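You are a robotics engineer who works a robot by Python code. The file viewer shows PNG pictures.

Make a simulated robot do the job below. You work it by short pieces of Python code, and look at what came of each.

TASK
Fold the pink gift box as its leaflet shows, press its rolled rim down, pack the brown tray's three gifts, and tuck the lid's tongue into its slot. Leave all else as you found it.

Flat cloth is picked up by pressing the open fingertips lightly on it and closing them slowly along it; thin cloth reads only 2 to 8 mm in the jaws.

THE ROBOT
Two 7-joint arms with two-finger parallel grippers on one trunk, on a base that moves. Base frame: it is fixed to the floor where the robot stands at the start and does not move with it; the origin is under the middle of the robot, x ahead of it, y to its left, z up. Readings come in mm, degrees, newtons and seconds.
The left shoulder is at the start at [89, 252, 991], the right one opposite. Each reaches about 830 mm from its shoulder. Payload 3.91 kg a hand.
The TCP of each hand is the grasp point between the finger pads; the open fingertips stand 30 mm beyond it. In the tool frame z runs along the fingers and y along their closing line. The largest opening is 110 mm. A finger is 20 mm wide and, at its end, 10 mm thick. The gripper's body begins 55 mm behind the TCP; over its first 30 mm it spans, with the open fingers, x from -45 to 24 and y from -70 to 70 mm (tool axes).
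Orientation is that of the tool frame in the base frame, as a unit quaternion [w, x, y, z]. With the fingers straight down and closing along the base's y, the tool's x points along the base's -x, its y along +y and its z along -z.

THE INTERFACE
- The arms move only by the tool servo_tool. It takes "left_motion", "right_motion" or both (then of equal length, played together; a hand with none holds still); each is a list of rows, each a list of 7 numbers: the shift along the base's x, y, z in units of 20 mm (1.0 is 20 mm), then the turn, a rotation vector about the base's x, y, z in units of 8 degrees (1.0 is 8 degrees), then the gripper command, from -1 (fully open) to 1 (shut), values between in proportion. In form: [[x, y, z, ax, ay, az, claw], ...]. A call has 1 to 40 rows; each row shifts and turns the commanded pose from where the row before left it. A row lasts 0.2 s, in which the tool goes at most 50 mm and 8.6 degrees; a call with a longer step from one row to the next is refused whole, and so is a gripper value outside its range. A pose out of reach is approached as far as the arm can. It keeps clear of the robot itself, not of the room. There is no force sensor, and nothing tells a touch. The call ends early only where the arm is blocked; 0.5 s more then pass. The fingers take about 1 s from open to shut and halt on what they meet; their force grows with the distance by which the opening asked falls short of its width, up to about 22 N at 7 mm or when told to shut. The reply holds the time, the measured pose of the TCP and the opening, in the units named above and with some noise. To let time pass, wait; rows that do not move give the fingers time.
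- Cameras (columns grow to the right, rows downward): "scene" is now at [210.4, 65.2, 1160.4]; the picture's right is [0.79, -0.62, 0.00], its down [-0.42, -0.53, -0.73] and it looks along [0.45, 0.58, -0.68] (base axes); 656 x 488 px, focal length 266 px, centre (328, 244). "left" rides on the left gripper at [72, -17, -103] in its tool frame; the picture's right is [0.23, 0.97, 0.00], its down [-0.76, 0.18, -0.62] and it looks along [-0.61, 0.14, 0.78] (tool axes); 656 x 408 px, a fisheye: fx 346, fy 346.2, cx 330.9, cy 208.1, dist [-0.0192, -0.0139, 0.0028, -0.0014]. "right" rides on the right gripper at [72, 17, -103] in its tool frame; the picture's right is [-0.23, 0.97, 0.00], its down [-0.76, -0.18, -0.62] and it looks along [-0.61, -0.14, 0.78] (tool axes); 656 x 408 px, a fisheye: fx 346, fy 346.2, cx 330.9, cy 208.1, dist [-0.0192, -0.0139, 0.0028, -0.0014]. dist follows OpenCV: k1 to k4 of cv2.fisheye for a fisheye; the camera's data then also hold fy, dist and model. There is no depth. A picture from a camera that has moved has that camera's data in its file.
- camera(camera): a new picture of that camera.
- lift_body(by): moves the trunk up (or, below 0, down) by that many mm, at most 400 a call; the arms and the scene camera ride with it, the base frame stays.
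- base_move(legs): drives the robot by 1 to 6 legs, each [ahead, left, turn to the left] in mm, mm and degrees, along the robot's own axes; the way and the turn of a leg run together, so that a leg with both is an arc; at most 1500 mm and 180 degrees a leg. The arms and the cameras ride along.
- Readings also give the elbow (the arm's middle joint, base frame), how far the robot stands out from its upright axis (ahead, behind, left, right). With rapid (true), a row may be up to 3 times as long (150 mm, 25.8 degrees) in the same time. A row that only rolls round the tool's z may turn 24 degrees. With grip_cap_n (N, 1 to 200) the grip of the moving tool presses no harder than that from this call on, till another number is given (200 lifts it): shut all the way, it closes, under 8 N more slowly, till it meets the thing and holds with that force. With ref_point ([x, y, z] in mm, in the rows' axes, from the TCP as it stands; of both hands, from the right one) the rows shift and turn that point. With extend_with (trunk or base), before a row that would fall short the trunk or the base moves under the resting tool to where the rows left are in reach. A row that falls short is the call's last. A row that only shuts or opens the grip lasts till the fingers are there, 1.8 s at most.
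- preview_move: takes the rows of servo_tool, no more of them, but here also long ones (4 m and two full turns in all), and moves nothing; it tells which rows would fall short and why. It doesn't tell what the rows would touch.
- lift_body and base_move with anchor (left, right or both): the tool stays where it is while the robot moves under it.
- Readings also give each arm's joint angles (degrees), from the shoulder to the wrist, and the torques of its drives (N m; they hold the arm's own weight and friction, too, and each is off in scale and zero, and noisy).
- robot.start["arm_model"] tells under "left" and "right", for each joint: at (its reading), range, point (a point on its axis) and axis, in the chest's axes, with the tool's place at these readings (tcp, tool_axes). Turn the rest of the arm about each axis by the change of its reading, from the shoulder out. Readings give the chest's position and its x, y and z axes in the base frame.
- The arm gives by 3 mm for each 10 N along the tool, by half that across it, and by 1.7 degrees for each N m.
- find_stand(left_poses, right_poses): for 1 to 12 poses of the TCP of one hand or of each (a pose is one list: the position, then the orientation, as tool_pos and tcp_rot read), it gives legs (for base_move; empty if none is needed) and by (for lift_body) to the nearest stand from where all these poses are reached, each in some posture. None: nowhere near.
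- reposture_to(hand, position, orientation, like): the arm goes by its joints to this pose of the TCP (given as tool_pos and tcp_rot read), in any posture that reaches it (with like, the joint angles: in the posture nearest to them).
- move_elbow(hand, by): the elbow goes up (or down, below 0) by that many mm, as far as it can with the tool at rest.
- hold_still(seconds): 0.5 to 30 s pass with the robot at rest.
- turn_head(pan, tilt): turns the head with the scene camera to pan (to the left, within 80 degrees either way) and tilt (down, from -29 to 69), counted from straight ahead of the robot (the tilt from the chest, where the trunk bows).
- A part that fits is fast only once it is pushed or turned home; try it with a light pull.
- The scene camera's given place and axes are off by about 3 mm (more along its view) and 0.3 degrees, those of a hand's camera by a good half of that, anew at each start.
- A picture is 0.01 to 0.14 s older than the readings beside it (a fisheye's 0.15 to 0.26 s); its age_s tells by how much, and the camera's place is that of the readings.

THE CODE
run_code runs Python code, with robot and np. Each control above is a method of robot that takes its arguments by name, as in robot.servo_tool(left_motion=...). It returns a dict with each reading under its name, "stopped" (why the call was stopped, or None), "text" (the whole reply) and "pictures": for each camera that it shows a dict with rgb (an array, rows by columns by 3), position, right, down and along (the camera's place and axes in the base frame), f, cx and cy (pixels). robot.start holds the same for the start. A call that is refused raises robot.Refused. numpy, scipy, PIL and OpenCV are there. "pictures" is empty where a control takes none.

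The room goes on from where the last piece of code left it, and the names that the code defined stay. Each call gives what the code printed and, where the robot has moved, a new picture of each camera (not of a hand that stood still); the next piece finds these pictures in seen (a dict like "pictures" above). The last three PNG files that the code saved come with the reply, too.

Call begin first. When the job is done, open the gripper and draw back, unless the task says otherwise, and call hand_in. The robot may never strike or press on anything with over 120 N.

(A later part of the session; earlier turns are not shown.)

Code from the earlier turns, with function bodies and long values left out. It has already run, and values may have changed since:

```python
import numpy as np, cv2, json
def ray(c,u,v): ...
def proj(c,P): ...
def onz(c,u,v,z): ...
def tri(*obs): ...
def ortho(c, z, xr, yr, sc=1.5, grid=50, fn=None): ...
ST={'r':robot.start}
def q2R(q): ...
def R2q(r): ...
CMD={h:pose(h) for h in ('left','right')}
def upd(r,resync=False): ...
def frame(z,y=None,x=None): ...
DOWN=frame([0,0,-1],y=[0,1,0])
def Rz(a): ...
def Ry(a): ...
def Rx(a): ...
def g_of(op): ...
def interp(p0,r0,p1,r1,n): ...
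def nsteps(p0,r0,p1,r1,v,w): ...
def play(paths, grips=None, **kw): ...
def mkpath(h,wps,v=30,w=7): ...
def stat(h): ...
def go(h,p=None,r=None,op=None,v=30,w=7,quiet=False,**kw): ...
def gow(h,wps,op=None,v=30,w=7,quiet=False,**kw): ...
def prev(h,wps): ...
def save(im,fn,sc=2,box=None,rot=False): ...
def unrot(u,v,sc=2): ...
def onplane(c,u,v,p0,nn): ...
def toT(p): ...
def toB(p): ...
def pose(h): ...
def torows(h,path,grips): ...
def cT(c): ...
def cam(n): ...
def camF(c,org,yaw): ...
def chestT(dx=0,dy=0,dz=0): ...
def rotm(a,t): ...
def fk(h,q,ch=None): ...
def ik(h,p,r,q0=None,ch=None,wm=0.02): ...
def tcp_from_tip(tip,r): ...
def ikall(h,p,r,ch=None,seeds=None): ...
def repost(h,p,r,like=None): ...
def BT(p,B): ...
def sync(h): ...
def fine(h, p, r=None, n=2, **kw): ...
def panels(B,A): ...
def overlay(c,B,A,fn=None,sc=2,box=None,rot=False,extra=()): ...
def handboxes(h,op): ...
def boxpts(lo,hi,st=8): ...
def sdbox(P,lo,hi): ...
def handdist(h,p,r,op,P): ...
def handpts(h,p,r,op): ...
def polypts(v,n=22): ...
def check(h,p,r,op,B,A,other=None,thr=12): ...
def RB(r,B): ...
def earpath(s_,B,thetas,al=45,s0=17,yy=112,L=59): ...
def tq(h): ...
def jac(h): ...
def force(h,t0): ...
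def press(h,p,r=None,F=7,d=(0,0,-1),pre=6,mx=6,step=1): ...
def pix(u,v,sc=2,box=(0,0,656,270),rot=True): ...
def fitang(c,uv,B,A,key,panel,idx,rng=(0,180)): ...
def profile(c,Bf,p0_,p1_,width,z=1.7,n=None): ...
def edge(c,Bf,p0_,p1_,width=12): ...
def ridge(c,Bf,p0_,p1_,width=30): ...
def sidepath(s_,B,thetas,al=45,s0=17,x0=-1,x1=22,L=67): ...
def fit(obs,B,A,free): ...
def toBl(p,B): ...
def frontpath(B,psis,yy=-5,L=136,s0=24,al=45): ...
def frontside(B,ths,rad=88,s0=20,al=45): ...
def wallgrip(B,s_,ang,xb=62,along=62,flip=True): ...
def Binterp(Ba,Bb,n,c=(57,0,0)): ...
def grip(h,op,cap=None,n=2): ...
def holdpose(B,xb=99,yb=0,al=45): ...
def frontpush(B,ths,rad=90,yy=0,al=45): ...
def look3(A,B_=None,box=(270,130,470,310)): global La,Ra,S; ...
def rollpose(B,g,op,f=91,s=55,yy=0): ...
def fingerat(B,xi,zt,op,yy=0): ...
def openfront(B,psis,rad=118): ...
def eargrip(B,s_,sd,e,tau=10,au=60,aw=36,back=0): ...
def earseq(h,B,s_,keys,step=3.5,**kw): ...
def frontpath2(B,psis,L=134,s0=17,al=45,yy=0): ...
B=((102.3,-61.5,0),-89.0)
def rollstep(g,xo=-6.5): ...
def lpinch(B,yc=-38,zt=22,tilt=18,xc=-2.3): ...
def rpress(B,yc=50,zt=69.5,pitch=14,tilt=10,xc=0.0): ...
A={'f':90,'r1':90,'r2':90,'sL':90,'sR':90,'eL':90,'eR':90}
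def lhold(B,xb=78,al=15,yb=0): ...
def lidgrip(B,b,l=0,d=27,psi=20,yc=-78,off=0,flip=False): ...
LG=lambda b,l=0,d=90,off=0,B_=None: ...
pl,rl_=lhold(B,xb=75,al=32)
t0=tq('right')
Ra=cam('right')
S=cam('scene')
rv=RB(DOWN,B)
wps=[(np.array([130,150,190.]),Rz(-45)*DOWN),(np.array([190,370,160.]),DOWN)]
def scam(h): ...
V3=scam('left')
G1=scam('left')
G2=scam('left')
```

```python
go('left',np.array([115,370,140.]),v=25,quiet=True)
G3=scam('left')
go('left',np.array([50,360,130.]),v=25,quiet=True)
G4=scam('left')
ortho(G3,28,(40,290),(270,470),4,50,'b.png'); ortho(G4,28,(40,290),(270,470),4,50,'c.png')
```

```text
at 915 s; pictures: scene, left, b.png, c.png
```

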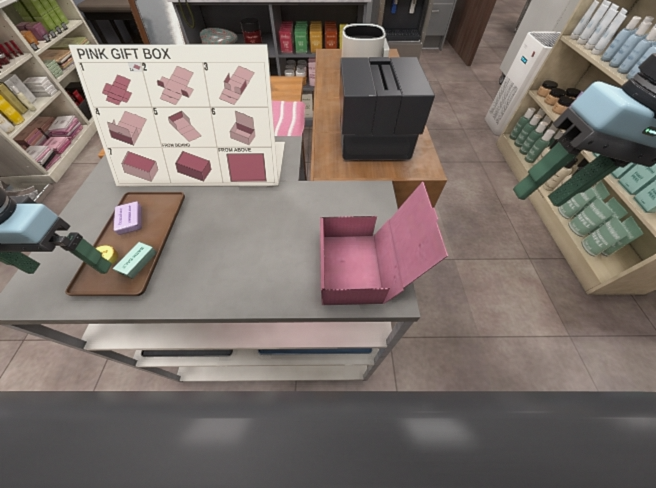

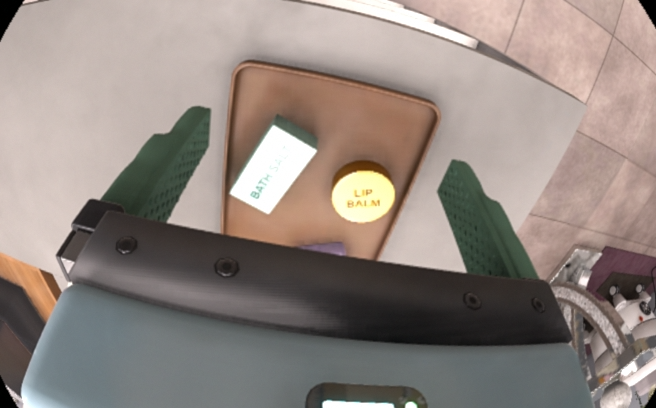

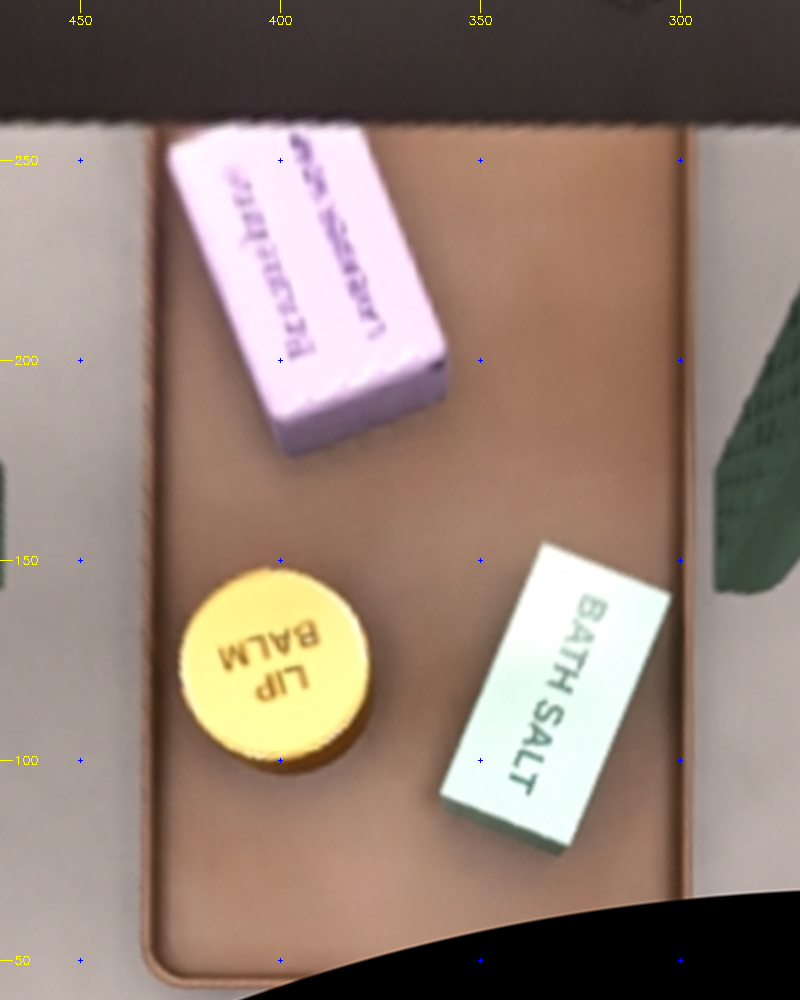

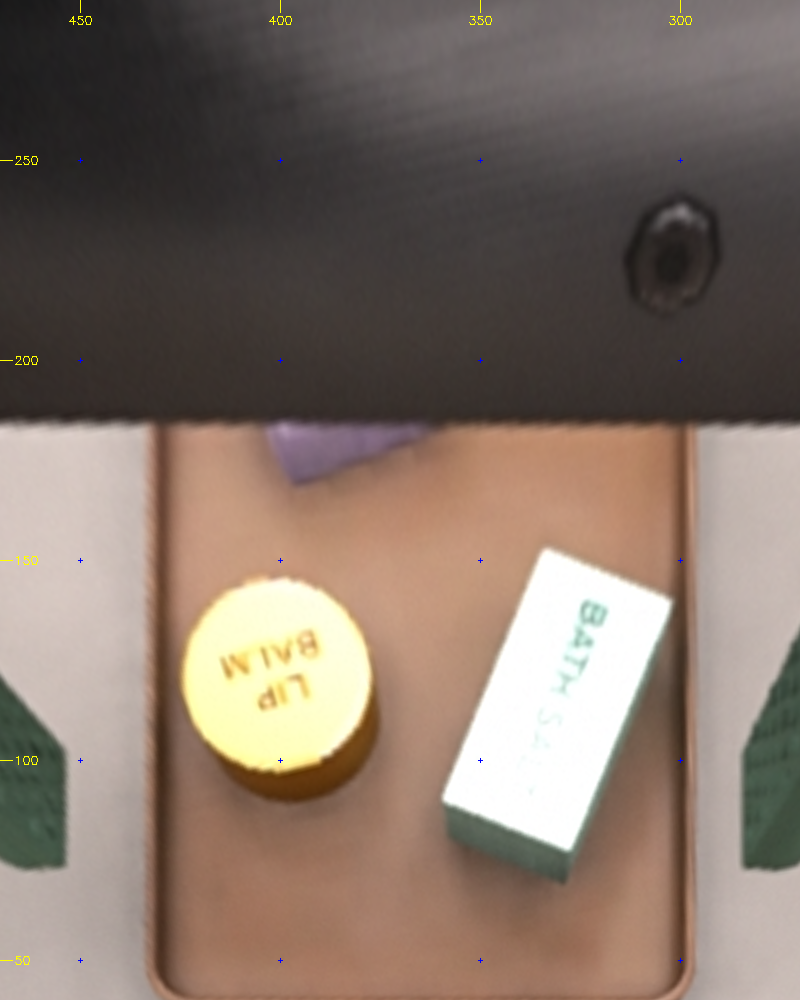

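```python
B=((105.0,-59.5,0),-89.0)
overlay(V3,B,A,'a.png',2,(0,0,656,270),rot=True)
GF={'soap':((233.5,394.3),21.8,77,48,23),'salt':((118.2,329.9),-22,70,35,23),'tin':((127.8,402.3),0,49.5,49.5,19)}
def gpose(n,z):
    (x,y),yaw,*_=GF[n]; return np.array([x,y,z],float),Rz(yaw-90)*DOWN
def gcorners(n):
    (x,y),yaw,L,W,h=GF[n]; return [np.array([x,y,h])+Rz(yaw).apply([a*L/2,b*W/2,0]) for a in (1,-1) for b in (1,-1)]
prev('left',[gpose('soap',130),gpose('soap',37)])
go('left',*gpose('soap',130),op=93,v=25)
go('left',*gpose('soap',68),v=15)
c=scam('left'); overlay(c,B,A,'b.png',2,(0,0,656,270),rot=True,extra=gcorners('soap'))
```

```text
every row is in reach
left p [232.7 395.1 130.3] err [-0.8  0.8  0.3] rerr [-0.3  0.1 -0. ] open 93.8 j [ 130.3   51.7 -114.1   66.   103.3  -80.5  -56.5]
left p [233.  393.6  66.9] err [-0.5 -0.7 -1.1] rerr [-0.3  0.1  0.1] open 93.8 j [ 126.    50.7 -117.1   65.1  104.1  -73.3  -56.7]
at 920 s; pictures: scene, left, a.png, b.png
```

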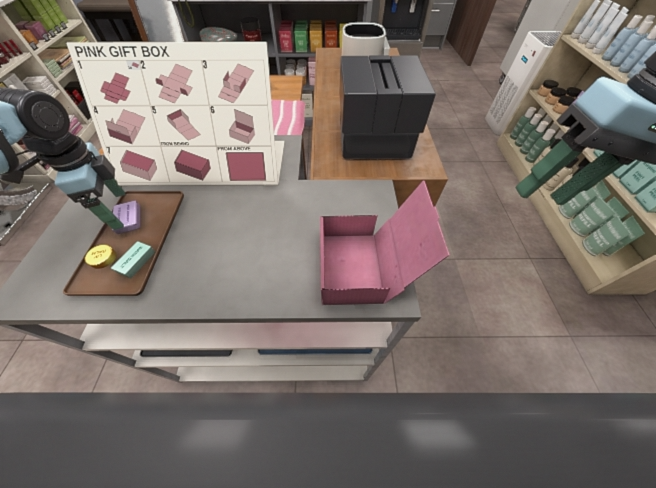

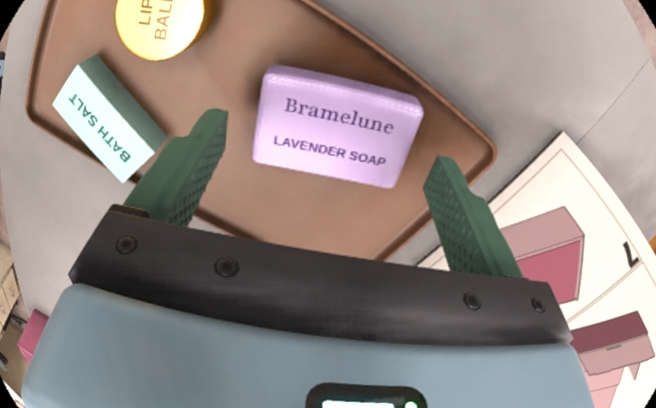

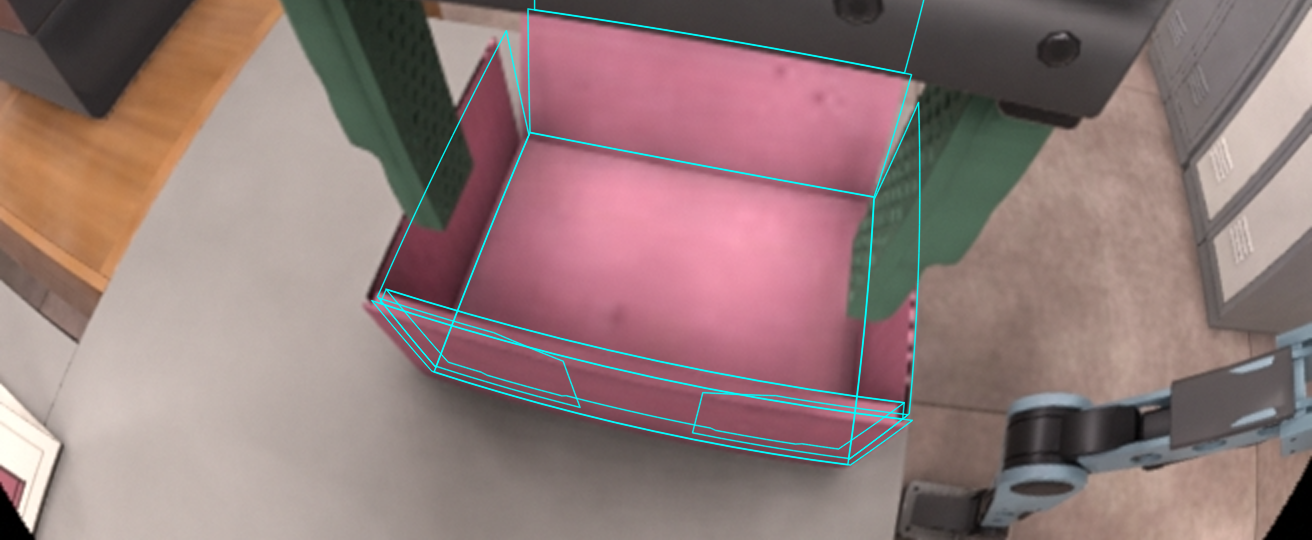

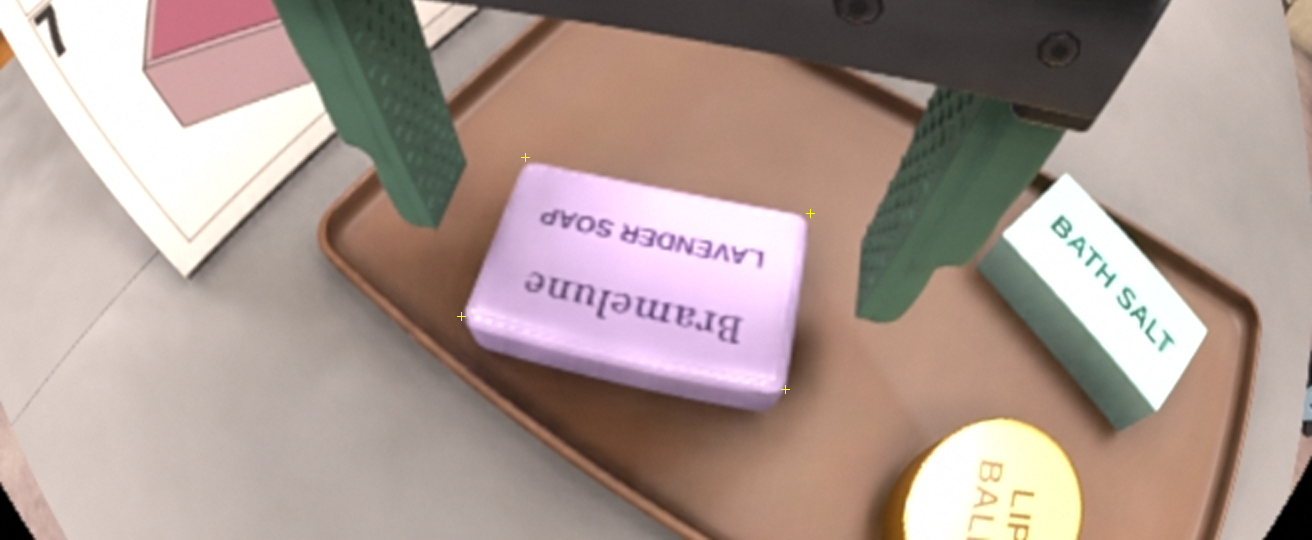

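```python
go('left',*gpose('soap',48),v=8,quiet=True); t0=tq('left')
go('left',*gpose('soap',38),v=3); print(force('left',t0))
grip('left',0,cap=14,n=3); upd(robot.hold_still(seconds=0.8)); stat('left'); zg=pose('left')[0][2]
go('left',*gpose('soap',60),v=6,quiet=True)
go('left',*gpose('soap',135),v=15)
c=scam('left'); save(c,'b.png',2,(0,0,656,270),rot=True)
def place(xb,yb,z,yaw=0): return BT((xb,yb,z),B),RB(Rz(90+yaw)*DOWN,B)
wps=[(np.array([170,150,150.]),Rz(-30)*DOWN),place(57,46,140)]
prev('left',wps+[place(59,46,36)])
for z in (140,100,70,36): print(z,check('left',*place(59,46,z),84,B,A,thr=20))
```

```text
left p [234.1 395.9  37.6] err [ 0.6  1.6 -0.4] rerr [-0.3  0.1  0.1] open 93.8 j [ 122.    49.7 -116.4   63.3  103.7  -70.5  -57.4]
[ 0.9  0.1 -0.1]
left opening 77.6
left p [234.1 395.8  37.8] err [ 0.6  1.5 -0.2] rerr [-0.3  0.1  0.1] open 77.6 j [ 122.    49.8 -116.4   63.3  103.7  -70.5  -57.3]
left p [233.8 395.3 135.8] err [0.3 1.  0.8] rerr [-0.3  0.1  0.1] open 77.6 j [ 130.7   51.8 -113.6   66.   103.1  -81.3  -56.4]
every row is in reach
140 []
100 ['earL~tip+ 8.9', 'front~tip+ 10.6', 'rim~tip+ 5.7', 'inner~tip+ 5.7']
70 ['earL~fin+ 1.5', 'front~fin+ 3.5', 'rim~fin+ -1.5', 'inner~fin+ -1.5', 'back~tip- 18.3']
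36 ['floor~tip+ 4.8', 'earL~fin+ 1.5', 'front~fin+ 3.5', 'rim~fin+ -1.5', 'inner~fin+ -1.5', 'back~tip- 7.2', 'lid~body 17.9', 'table~tip+ 6.0']
at 928 s; pictures: scene, left, b.png
```

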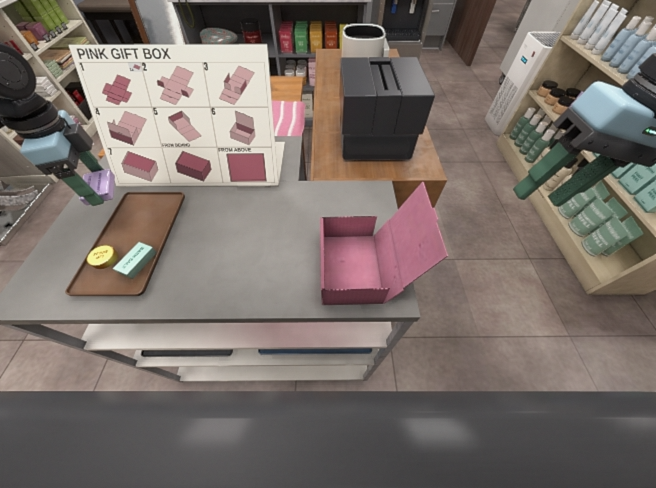

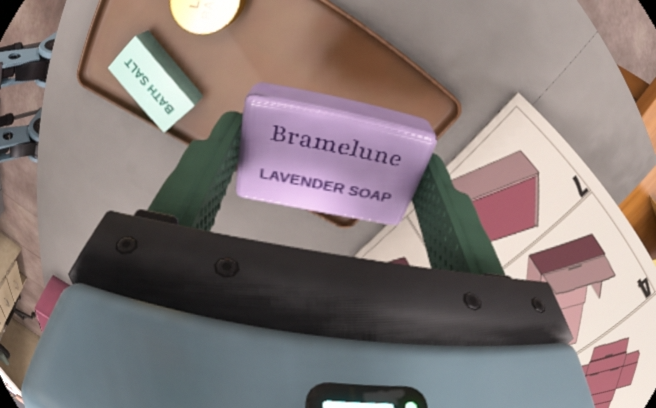

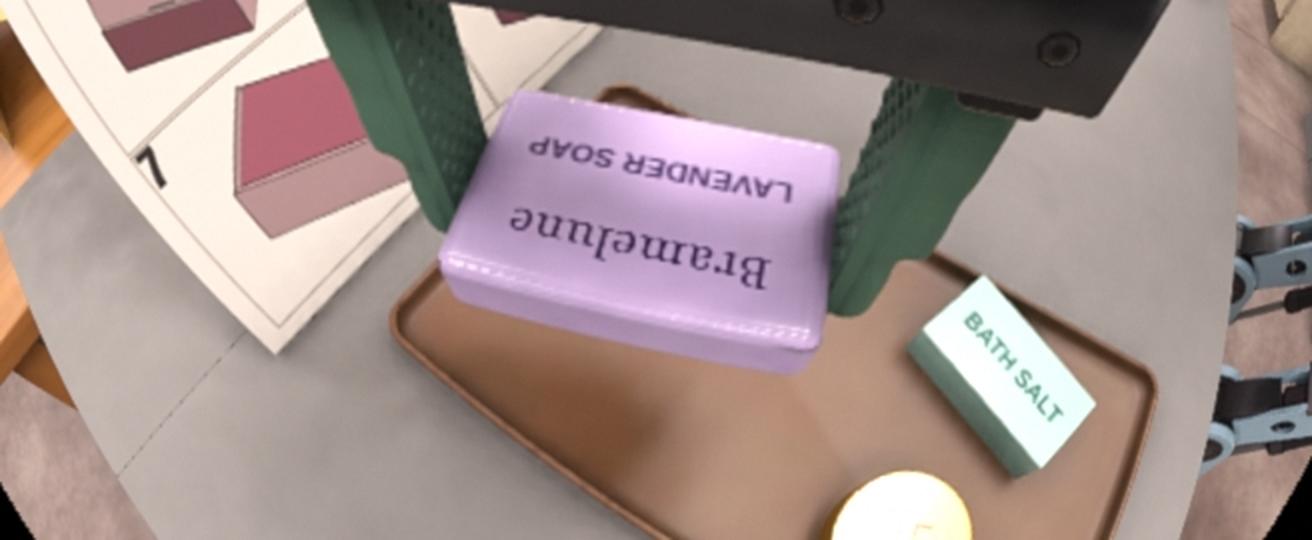

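```python
gow('left',[(np.array([170,150,150.]),Rz(-30)*DOWN),place(64,46,140)],v=22,w=5,quiet=True)
go('left',*place(64,46,100),v=10)
c=scam('left'); overlay(c,B,A,'a.png',2,(0,0,656,270),rot=True)
c=cam('right'); overlay(c,B,A,'b.png',4,(400,0,656,200),rot=True)
c=cam('scene'); overlay(c,B,A,'c.png',5,(280,150,500,330))
```

```text
left p [ 150.3 -121.2   99. ] err [-1.8  1.5 -1. ] rerr [-0.1 -0.1 -0.1] open 77.6 j [ 130.8   -2.1 -114.7   75.4  110.   -69.7   72.1]
at 936 s; pictures: scene, left, a.png, b.png, c.png
```

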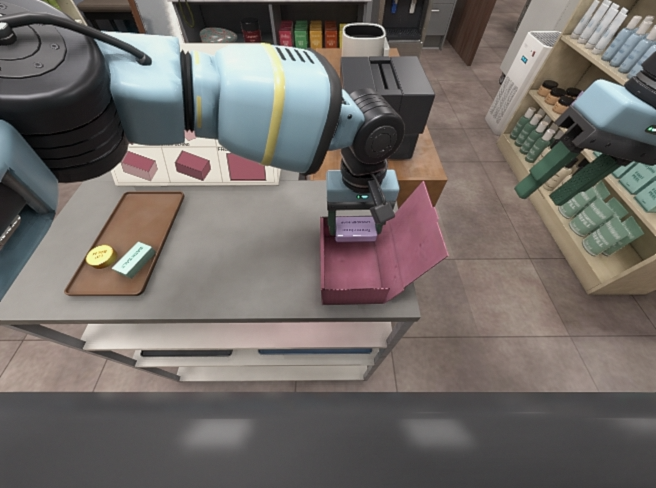

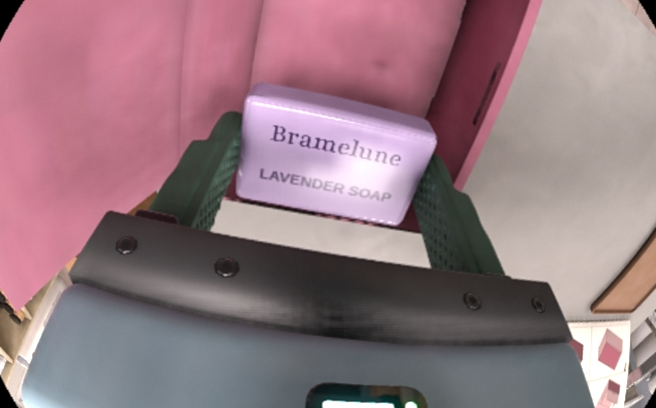

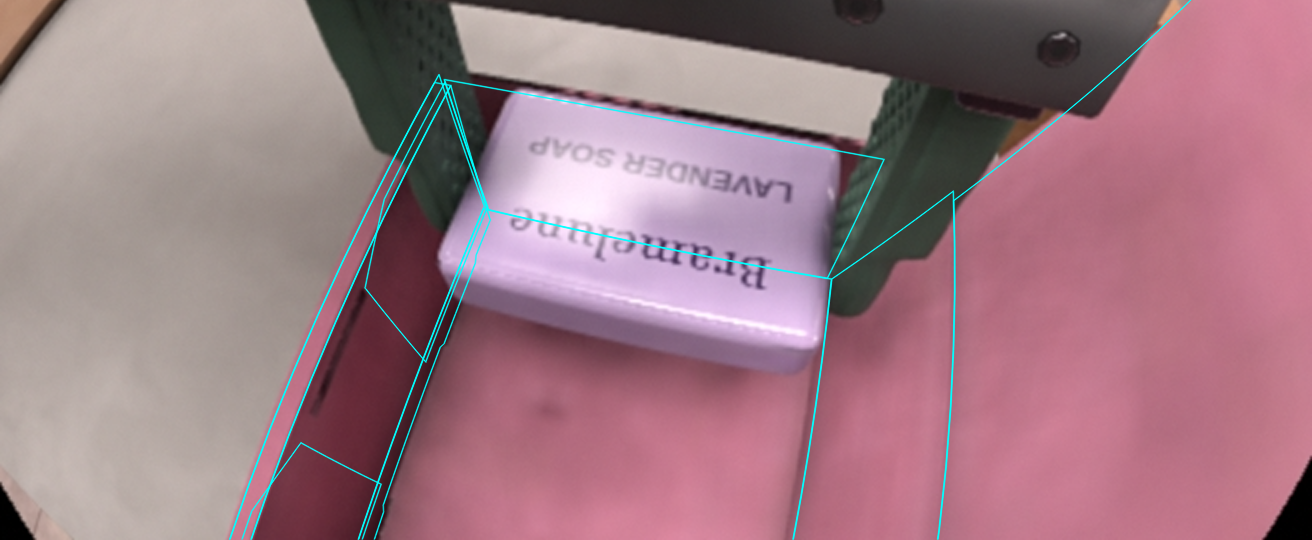

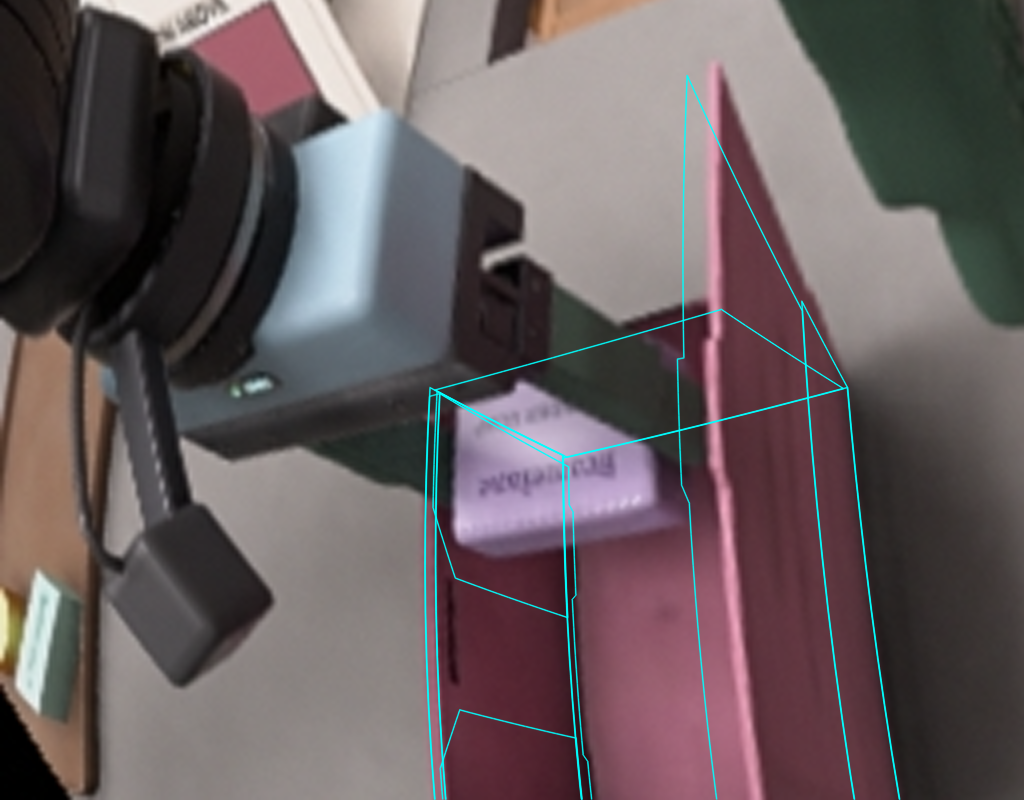

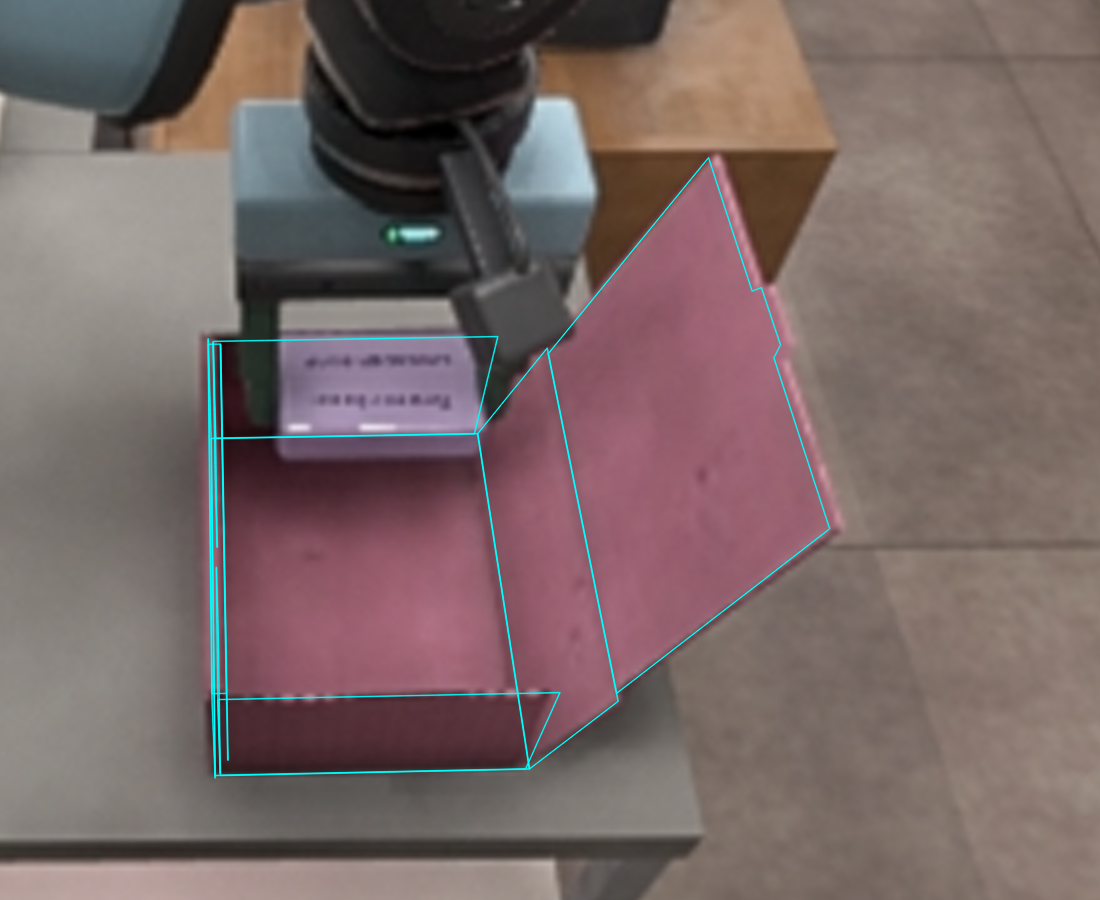

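```python
def setdown(xb,yb,zc,op,yaw=0):
    go('left',*place(xb,yb,80,yaw),v=6,quiet=True); t0=tq('left')
    for z in (65,52,44):
        go('left',*place(xb,yb,z,yaw),v=5,quiet=True); f=force('left',t0); print(z,f,toBl(pose('left')[0],B))
        if np.linalg.norm(f)>6: print('contact early'); return False
    t0=tq('left')
    for z in np.arange(zc+3,zc-5.1,-1.5):
        go('left',*place(xb,yb,z,yaw),v=2,quiet=True); f=force('left',t0); print(z,f,toBl(pose('left')[0],B))
        if -f[2]>2.5: break
    zz=pose('left')[0][2]
    grip('left',op,n=5)
    go('left',*place(xb,yb,zz+30,yaw),v=5,quiet=True)
    go('left',*place(xb,yb,140,yaw),v=12,quiet=True); return True
setdown(62,49,36.5,84)
c=scam('left'); overlay(c,B,A,'a.png',2,(0,0,656,270),rot=True)
```

```text
65 [-0.3  0.1 -0.4] [60.4 48.7 65.4]
52 [-0.4  0.2  0.1] [61.1 49.6 52.2]
44 [-0.3 -1.1 -0.8] [61.3 49.8 44.1]
39.5 [ 0.2 -0.5 -0.7] [60.5 49.8 39.6]
38.0 [-0.4 -0.1 -0. ] [61.6 49.2 38.2]
36.5 [ 0.6 -0.5  0.1] [60.9 49.7 36.7]
35.0 [-1.2  1.6 -0.2] [61.  49.2 35.6]
33.5 [ 0.8 -1.  -6.2] [61.  49.2 35.6]
left opening 84.5
at 949 s; pictures: scene, left, a.png
```

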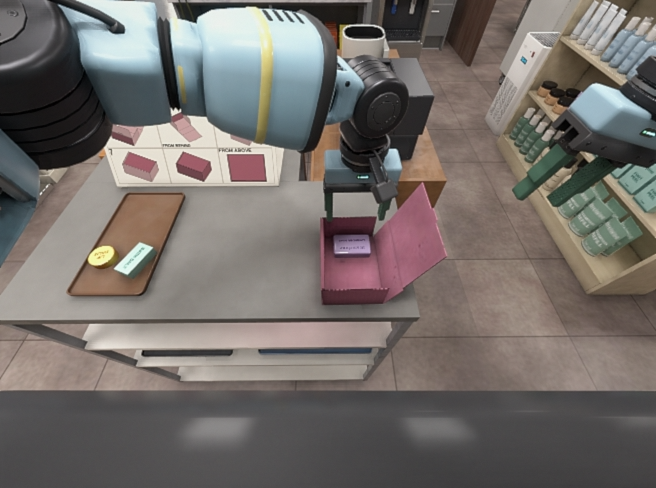

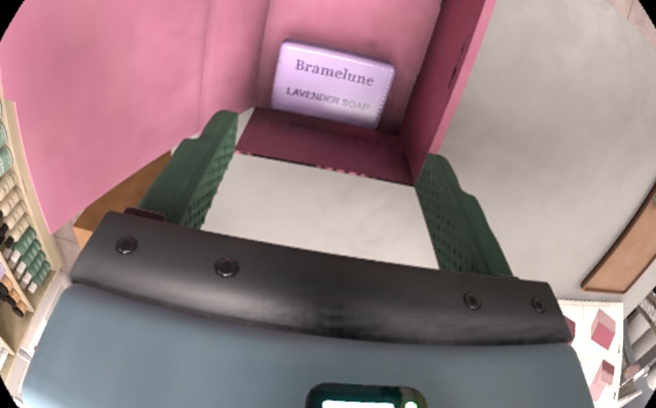

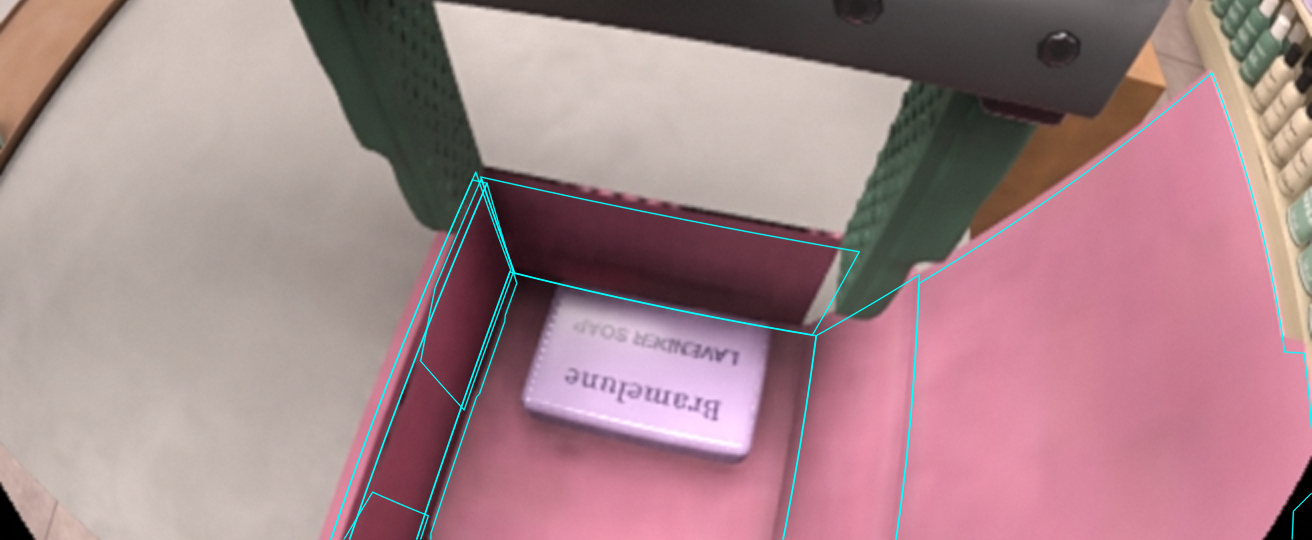

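```python
wps=[(np.array([140,150,150.]),Rz(-45)*DOWN),gpose('salt',130)]
prev('left',wps+[gpose('salt',38)])
gow('left',wps,op=86,v=28,w=7,quiet=True)
go('left',*gpose('salt',68),v=15)
c=scam('left'); overlay(c,B,A,'b.png',2,(0,0,656,270),rot=True,extra=gcorners('salt'))
```

```text
every row is in reach
left p [118.1 332.2  65.9] err [-0.1  2.3 -2.1] rerr [-0.3  0.3  0.1] open 86.4 j [ 131.6   66.1 -119.3  103.3   92.1  -72.6  -76.3]
at 956 s; pictures: scene, left, b.png
```

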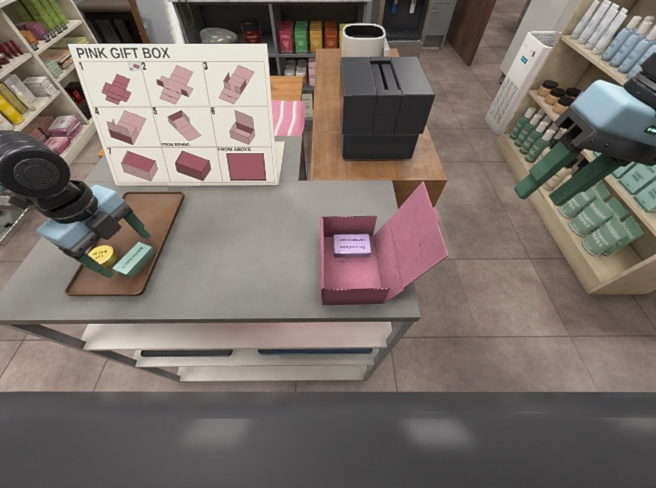

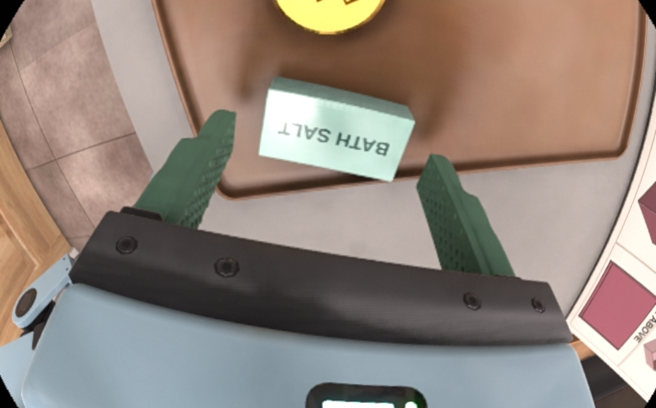

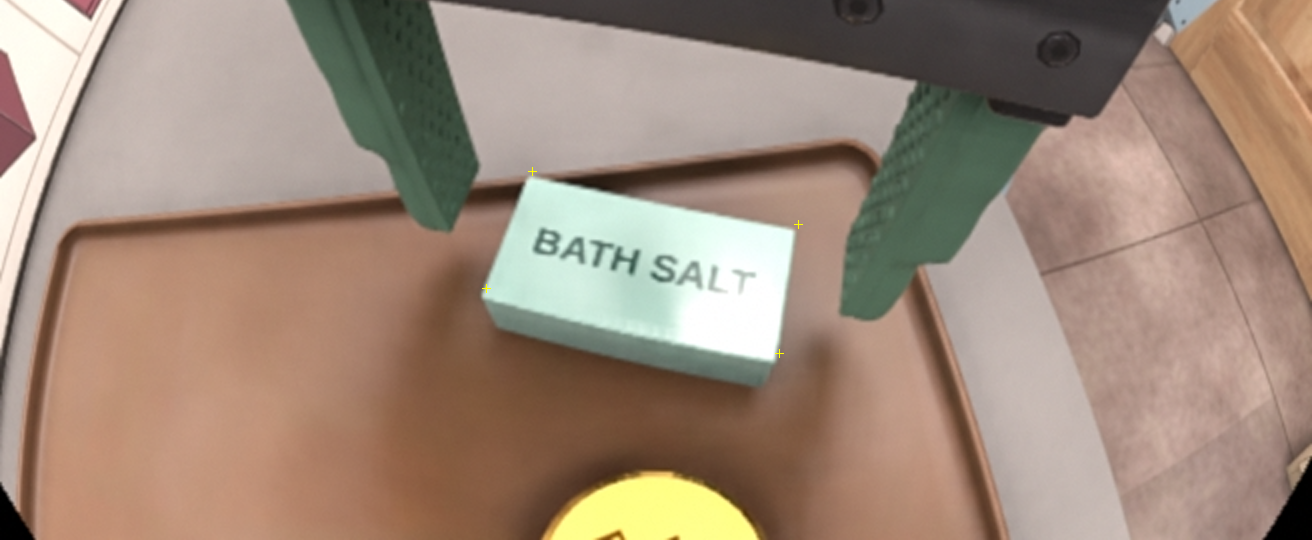

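```python
GF['salt']=((119,331),)+GF['salt'][1:]
def pick(n,z=38.5):
    go('left',*gpose(n,48),v=8,quiet=True); t0=tq('left')
    go('left',*gpose(n,z),v=3); print(force('left',t0))
    grip('left',0,cap=14,n=3); upd(robot.hold_still(seconds=0.8)); stat('left'); zg=pose('left')[0][2]
    go('left',*gpose(n,60),v=6,quiet=True)
    go('left',*gpose(n,135),v=15); return zg
zg=pick('salt')
if 60<ST['r']['left_opening']<78:
    gow('left',[(np.array([130,150,150.]),Rz(-45)*DOWN),place(58,1,140)],v=22,w=5,quiet=True)
    go('left',*place(58,1,100),v=10)
c=scam('left'); overlay(c,B,A,'a.png',2,(0,0,656,270),rot=True)
```

```text
left p [118.5 332.3  38.3] err [-0.5  1.3 -0.2] rerr [-0.3  0.3  0.1] open 86.4 j [ 128.5   65.  -120.4  101.8   90.7  -68.9  -76.3]
[-2.6  1.5  2.1]
left opening 69.3
left p [118.5 332.3  38.3] err [-0.5  1.3 -0.2] rerr [-0.3  0.3  0.1] open 69.3 j [ 128.5   65.  -120.4  101.8   90.6  -68.9  -76.3]
left p [118.8 333.2 135. ] err [-0.2  2.2  0. ] rerr [-0.3  0.4  0.1] open 69.3 j [ 139.4   67.5 -116.5  104.4   96.6  -81.8  -77.2]
left p [ 107.5 -117.4   98.1] err [ 0.5  0.1 -1.9] rerr [ 0.   0.  -0.1] open 69.3 j [ 131.8    0.7 -113.9   86.9  106.5  -67.8   81. ]
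at 972 s; pictures: scene, left, a.png
```

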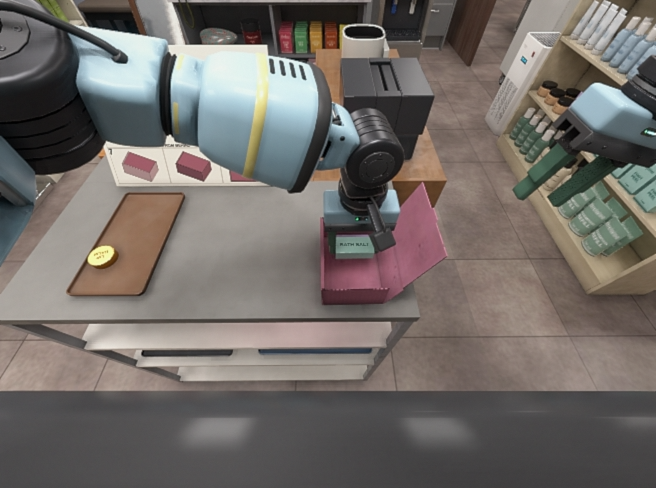

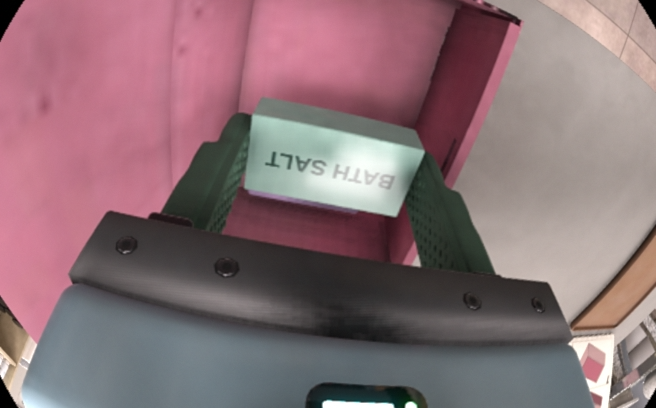

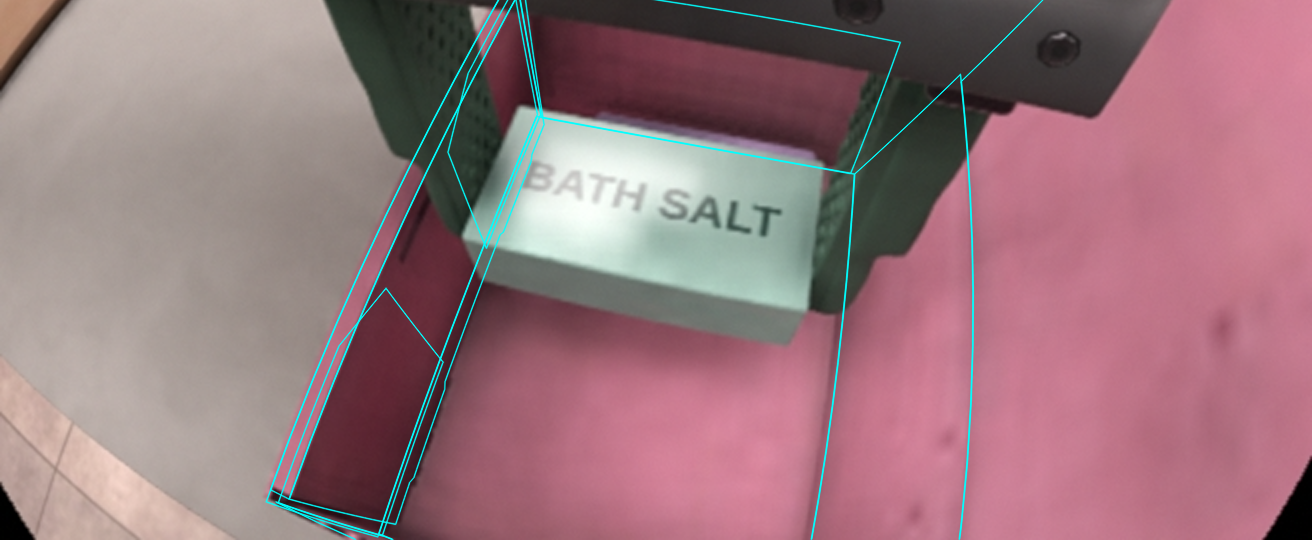

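```python
ok=setdown(59,1,36.5,77)
c=scam('left'); overlay(c,B,A,'a.png',2,(0,0,656,270),rot=True)
if ok:
    GF['tin']=((128,403),0,49.5,49.5,19)
    gow('left',[(np.array([140,170,150.]),Rz(-45)*DOWN),gpose('tin',130)],op=66,v=28,w=7,quiet=True)
    go('left',*gpose('tin',66),v=15)
    c=scam('left'); overlay(c,B,A,'b.png',2,(0,0,656,270),rot=True,extra=[np.array([128+24.75*np.cos(a),403+24.75*np.sin(a),19]) for a in np.arange(8)*np.pi/4])
```

```text
65 [-0.1  0.7 -1.2] [58.2  1.1 64.1]
52 [ 0.9 -1.6 -3. ] [58.2  0.1 51.2]
44 [ 0.1 -1.2 -1.6] [58.5  0.5 43.5]
39.5 [ 0.8  0.4 -0.9] [57.9 -0.1 37.8]
38.0 [ 0.7 -0.2 -0.9] [57.7 -0.1 37.5]
36.5 [ 0.   0.5 -1.7] [59.2  0.3 36.6]
35.0 [ 1.1 -1.2 -5.9] [59.2  0.3 36.5]
left opening 77.3
left p [128.4 403.   65. ] err [ 0.4  0.  -1. ] rerr [-0.3  0.4  0.2] open 66.3 j [ 130.2   69.5 -118.8   93.4   93.9  -73.   -67.5]
at 990 s; pictures: scene, left, a.png, b.png
```

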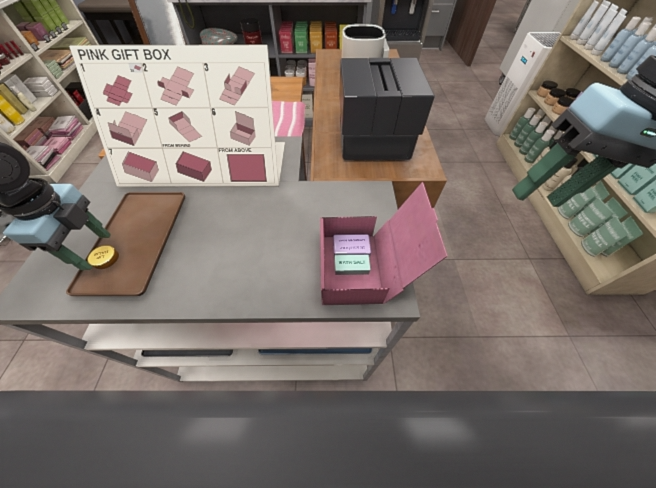

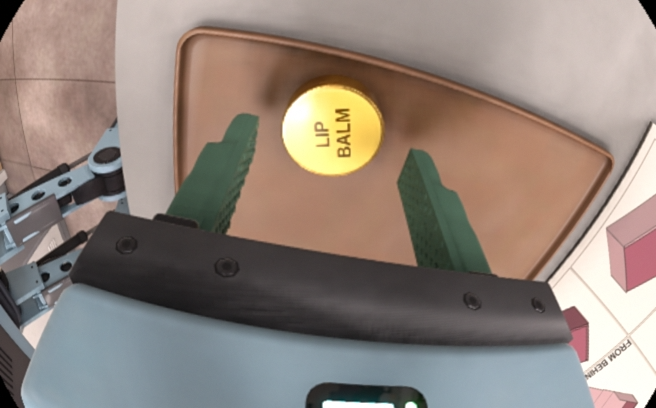

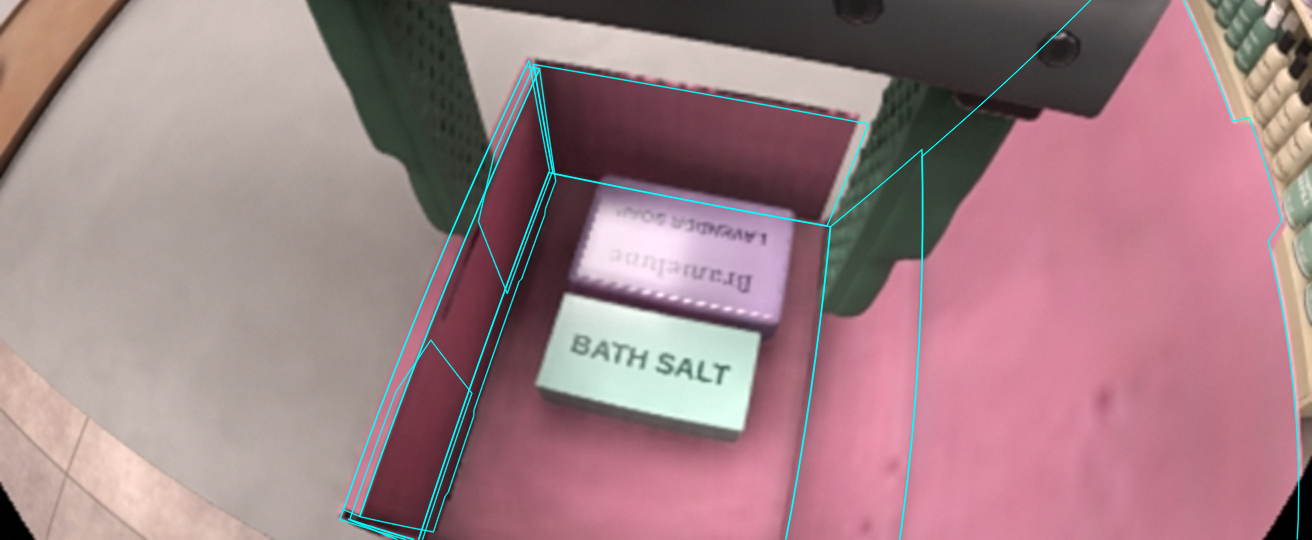

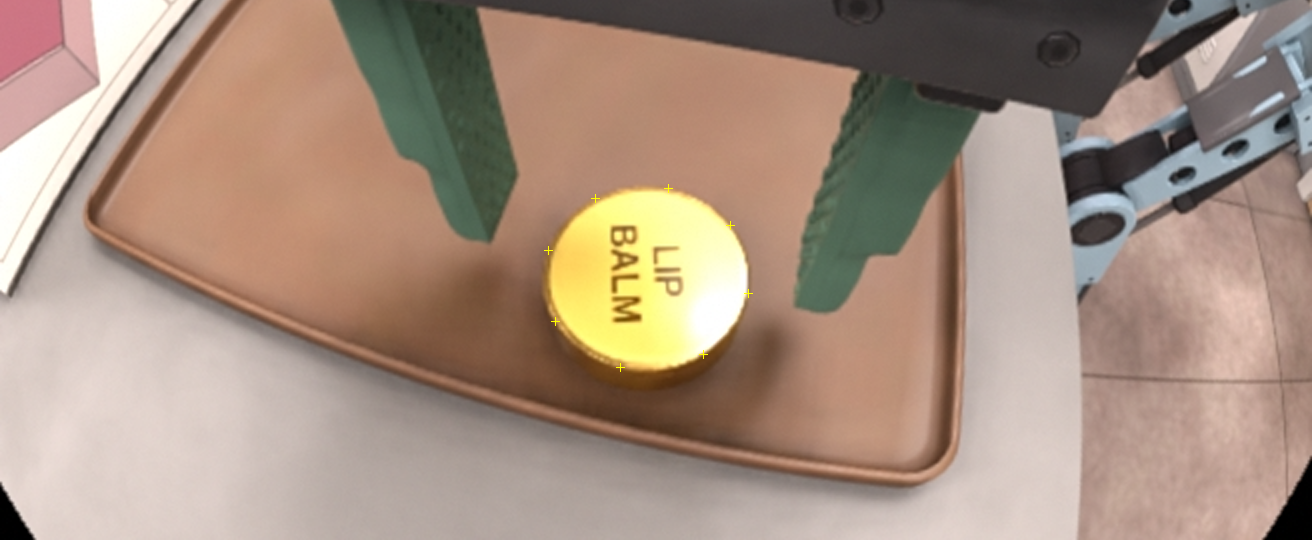

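```python
zg=pick('tin',36.5)
if 42<ST['r']['left_opening']<55:
    gow('left',[(np.array([110,170,150.]),Rz(-45)*DOWN),place(57,-47,140)],v=22,w=5,quiet=True)
    go('left',*place(57,-47,103),v=10)
print(check('left',*place(57,-47,35),60,B,A,thr=20))
c=scam('left'); overlay(c,B,A,'a.png',2,(0,0,656,270),rot=True)
```

```text
left p [128.3 403.   35.8] err [ 0.3 -0.  -0.7] rerr [-0.2  0.3  0. ] open 66.3 j [ 128.4   68.1 -121.7   92.    93.9  -68.4  -67.7]
[ 1.1  0.3 -1. ]
left opening 48.4
left p [128.5 403.   35.7] err [ 0.5  0.  -0.8] rerr [-0.2  0.4  0. ] open 48.4 j [ 128.4   68.1 -121.7   92.    93.9  -68.4  -67.7]
left p [128.1 404.1 134.5] err [ 0.1  1.1 -0.5] rerr [-0.3  0.4  0.2] open 48.4 j [ 137.7   71.2 -115.5   95.    96.1  -83.2  -67.7]
left p [  59.2 -117.8  102.7] err [ 0.2 -0.5 -0.3] rerr [-0.  -0.1  0. ] open 48.4 j [ 134.     1.8 -112.6   97.4  104.4  -66.7   90.6]
['floor~tip+ 3.8', 'earR~fin+ 11.5', 'front~fin+ 13.5', 'rim~fin+ 8.5', 'inner~fin+ 8.5', 'lid~body 19.5', 'table~tip+ 5.0']
at 1005 s; pictures: scene, left, a.png
```

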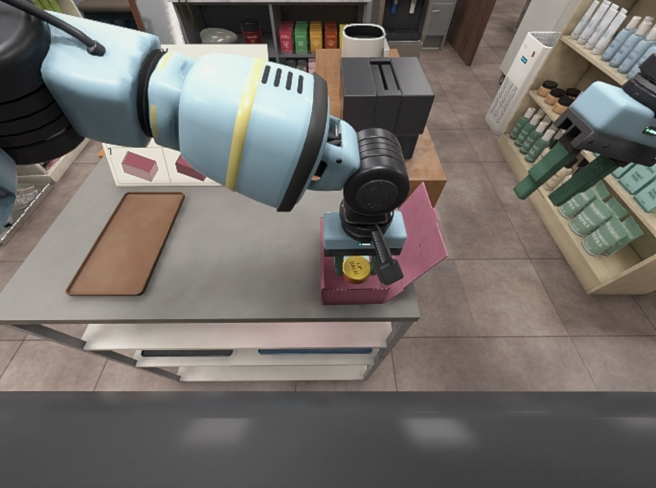

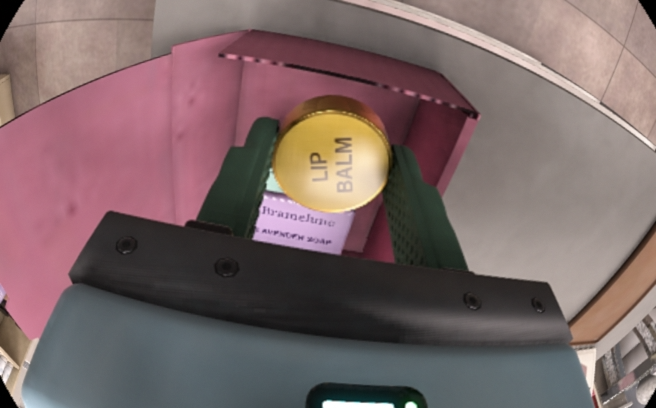

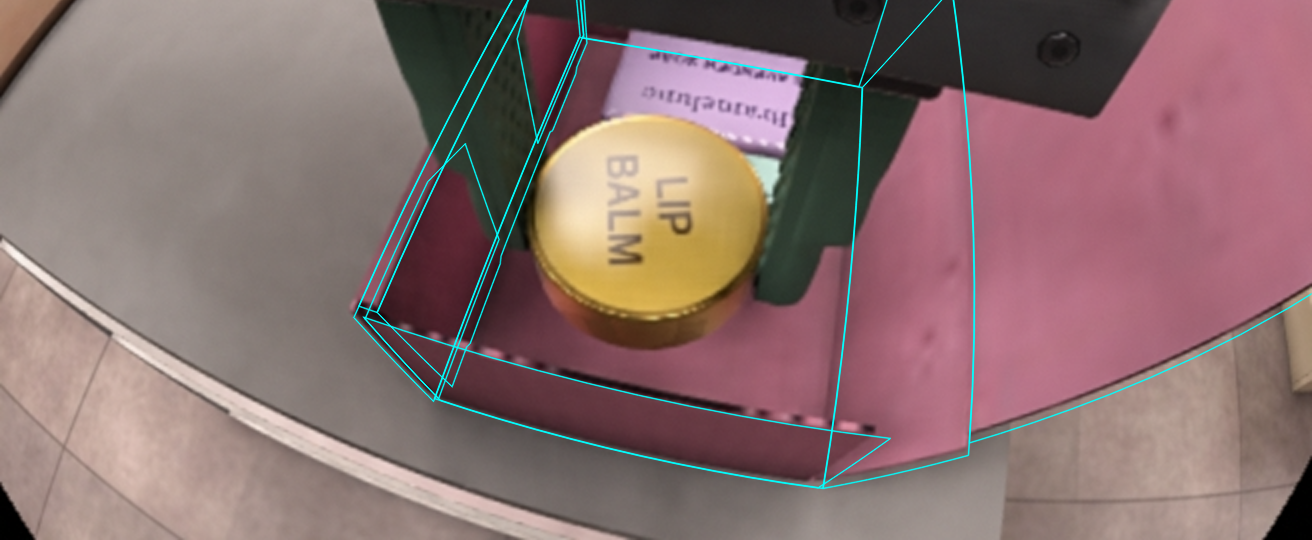

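```python
ok=setdown(57,-46.5,34,58)
go('left',*place(50,-30,150),op=100,v=12,quiet=True)
W1=scam('left'); overlay(W1,B,A,'a.png',2,(0,0,656,270),rot=True)
S=cam('scene'); save(S,'c.png',5,(280,150,500,330))
```

```text
65 [-0.3 -1.7 -1.8] [ 56.6 -45.7  65.4]
52 [-0.4 -1.1 -1.1] [ 56.3 -46.2  52.5]
44 [-0.1  0.3 -1. ] [ 56.7 -47.1  44.3]
37.0 [-0.6 -1.4 -1.1] [ 57.1 -46.2  38. ]
35.5 [-1.5 -1.4 -0.7] [ 56.8 -47.   36. ]
34.0 [-0.  -2.  -1.3] [ 57.2 -46.2  34.1]
32.5 [ 0.3 -1.1 -4.5] [ 58.  -46.3  34.6]
left opening 57.6
at 1018 s; pictures: scene, left, a.png, c.png
```

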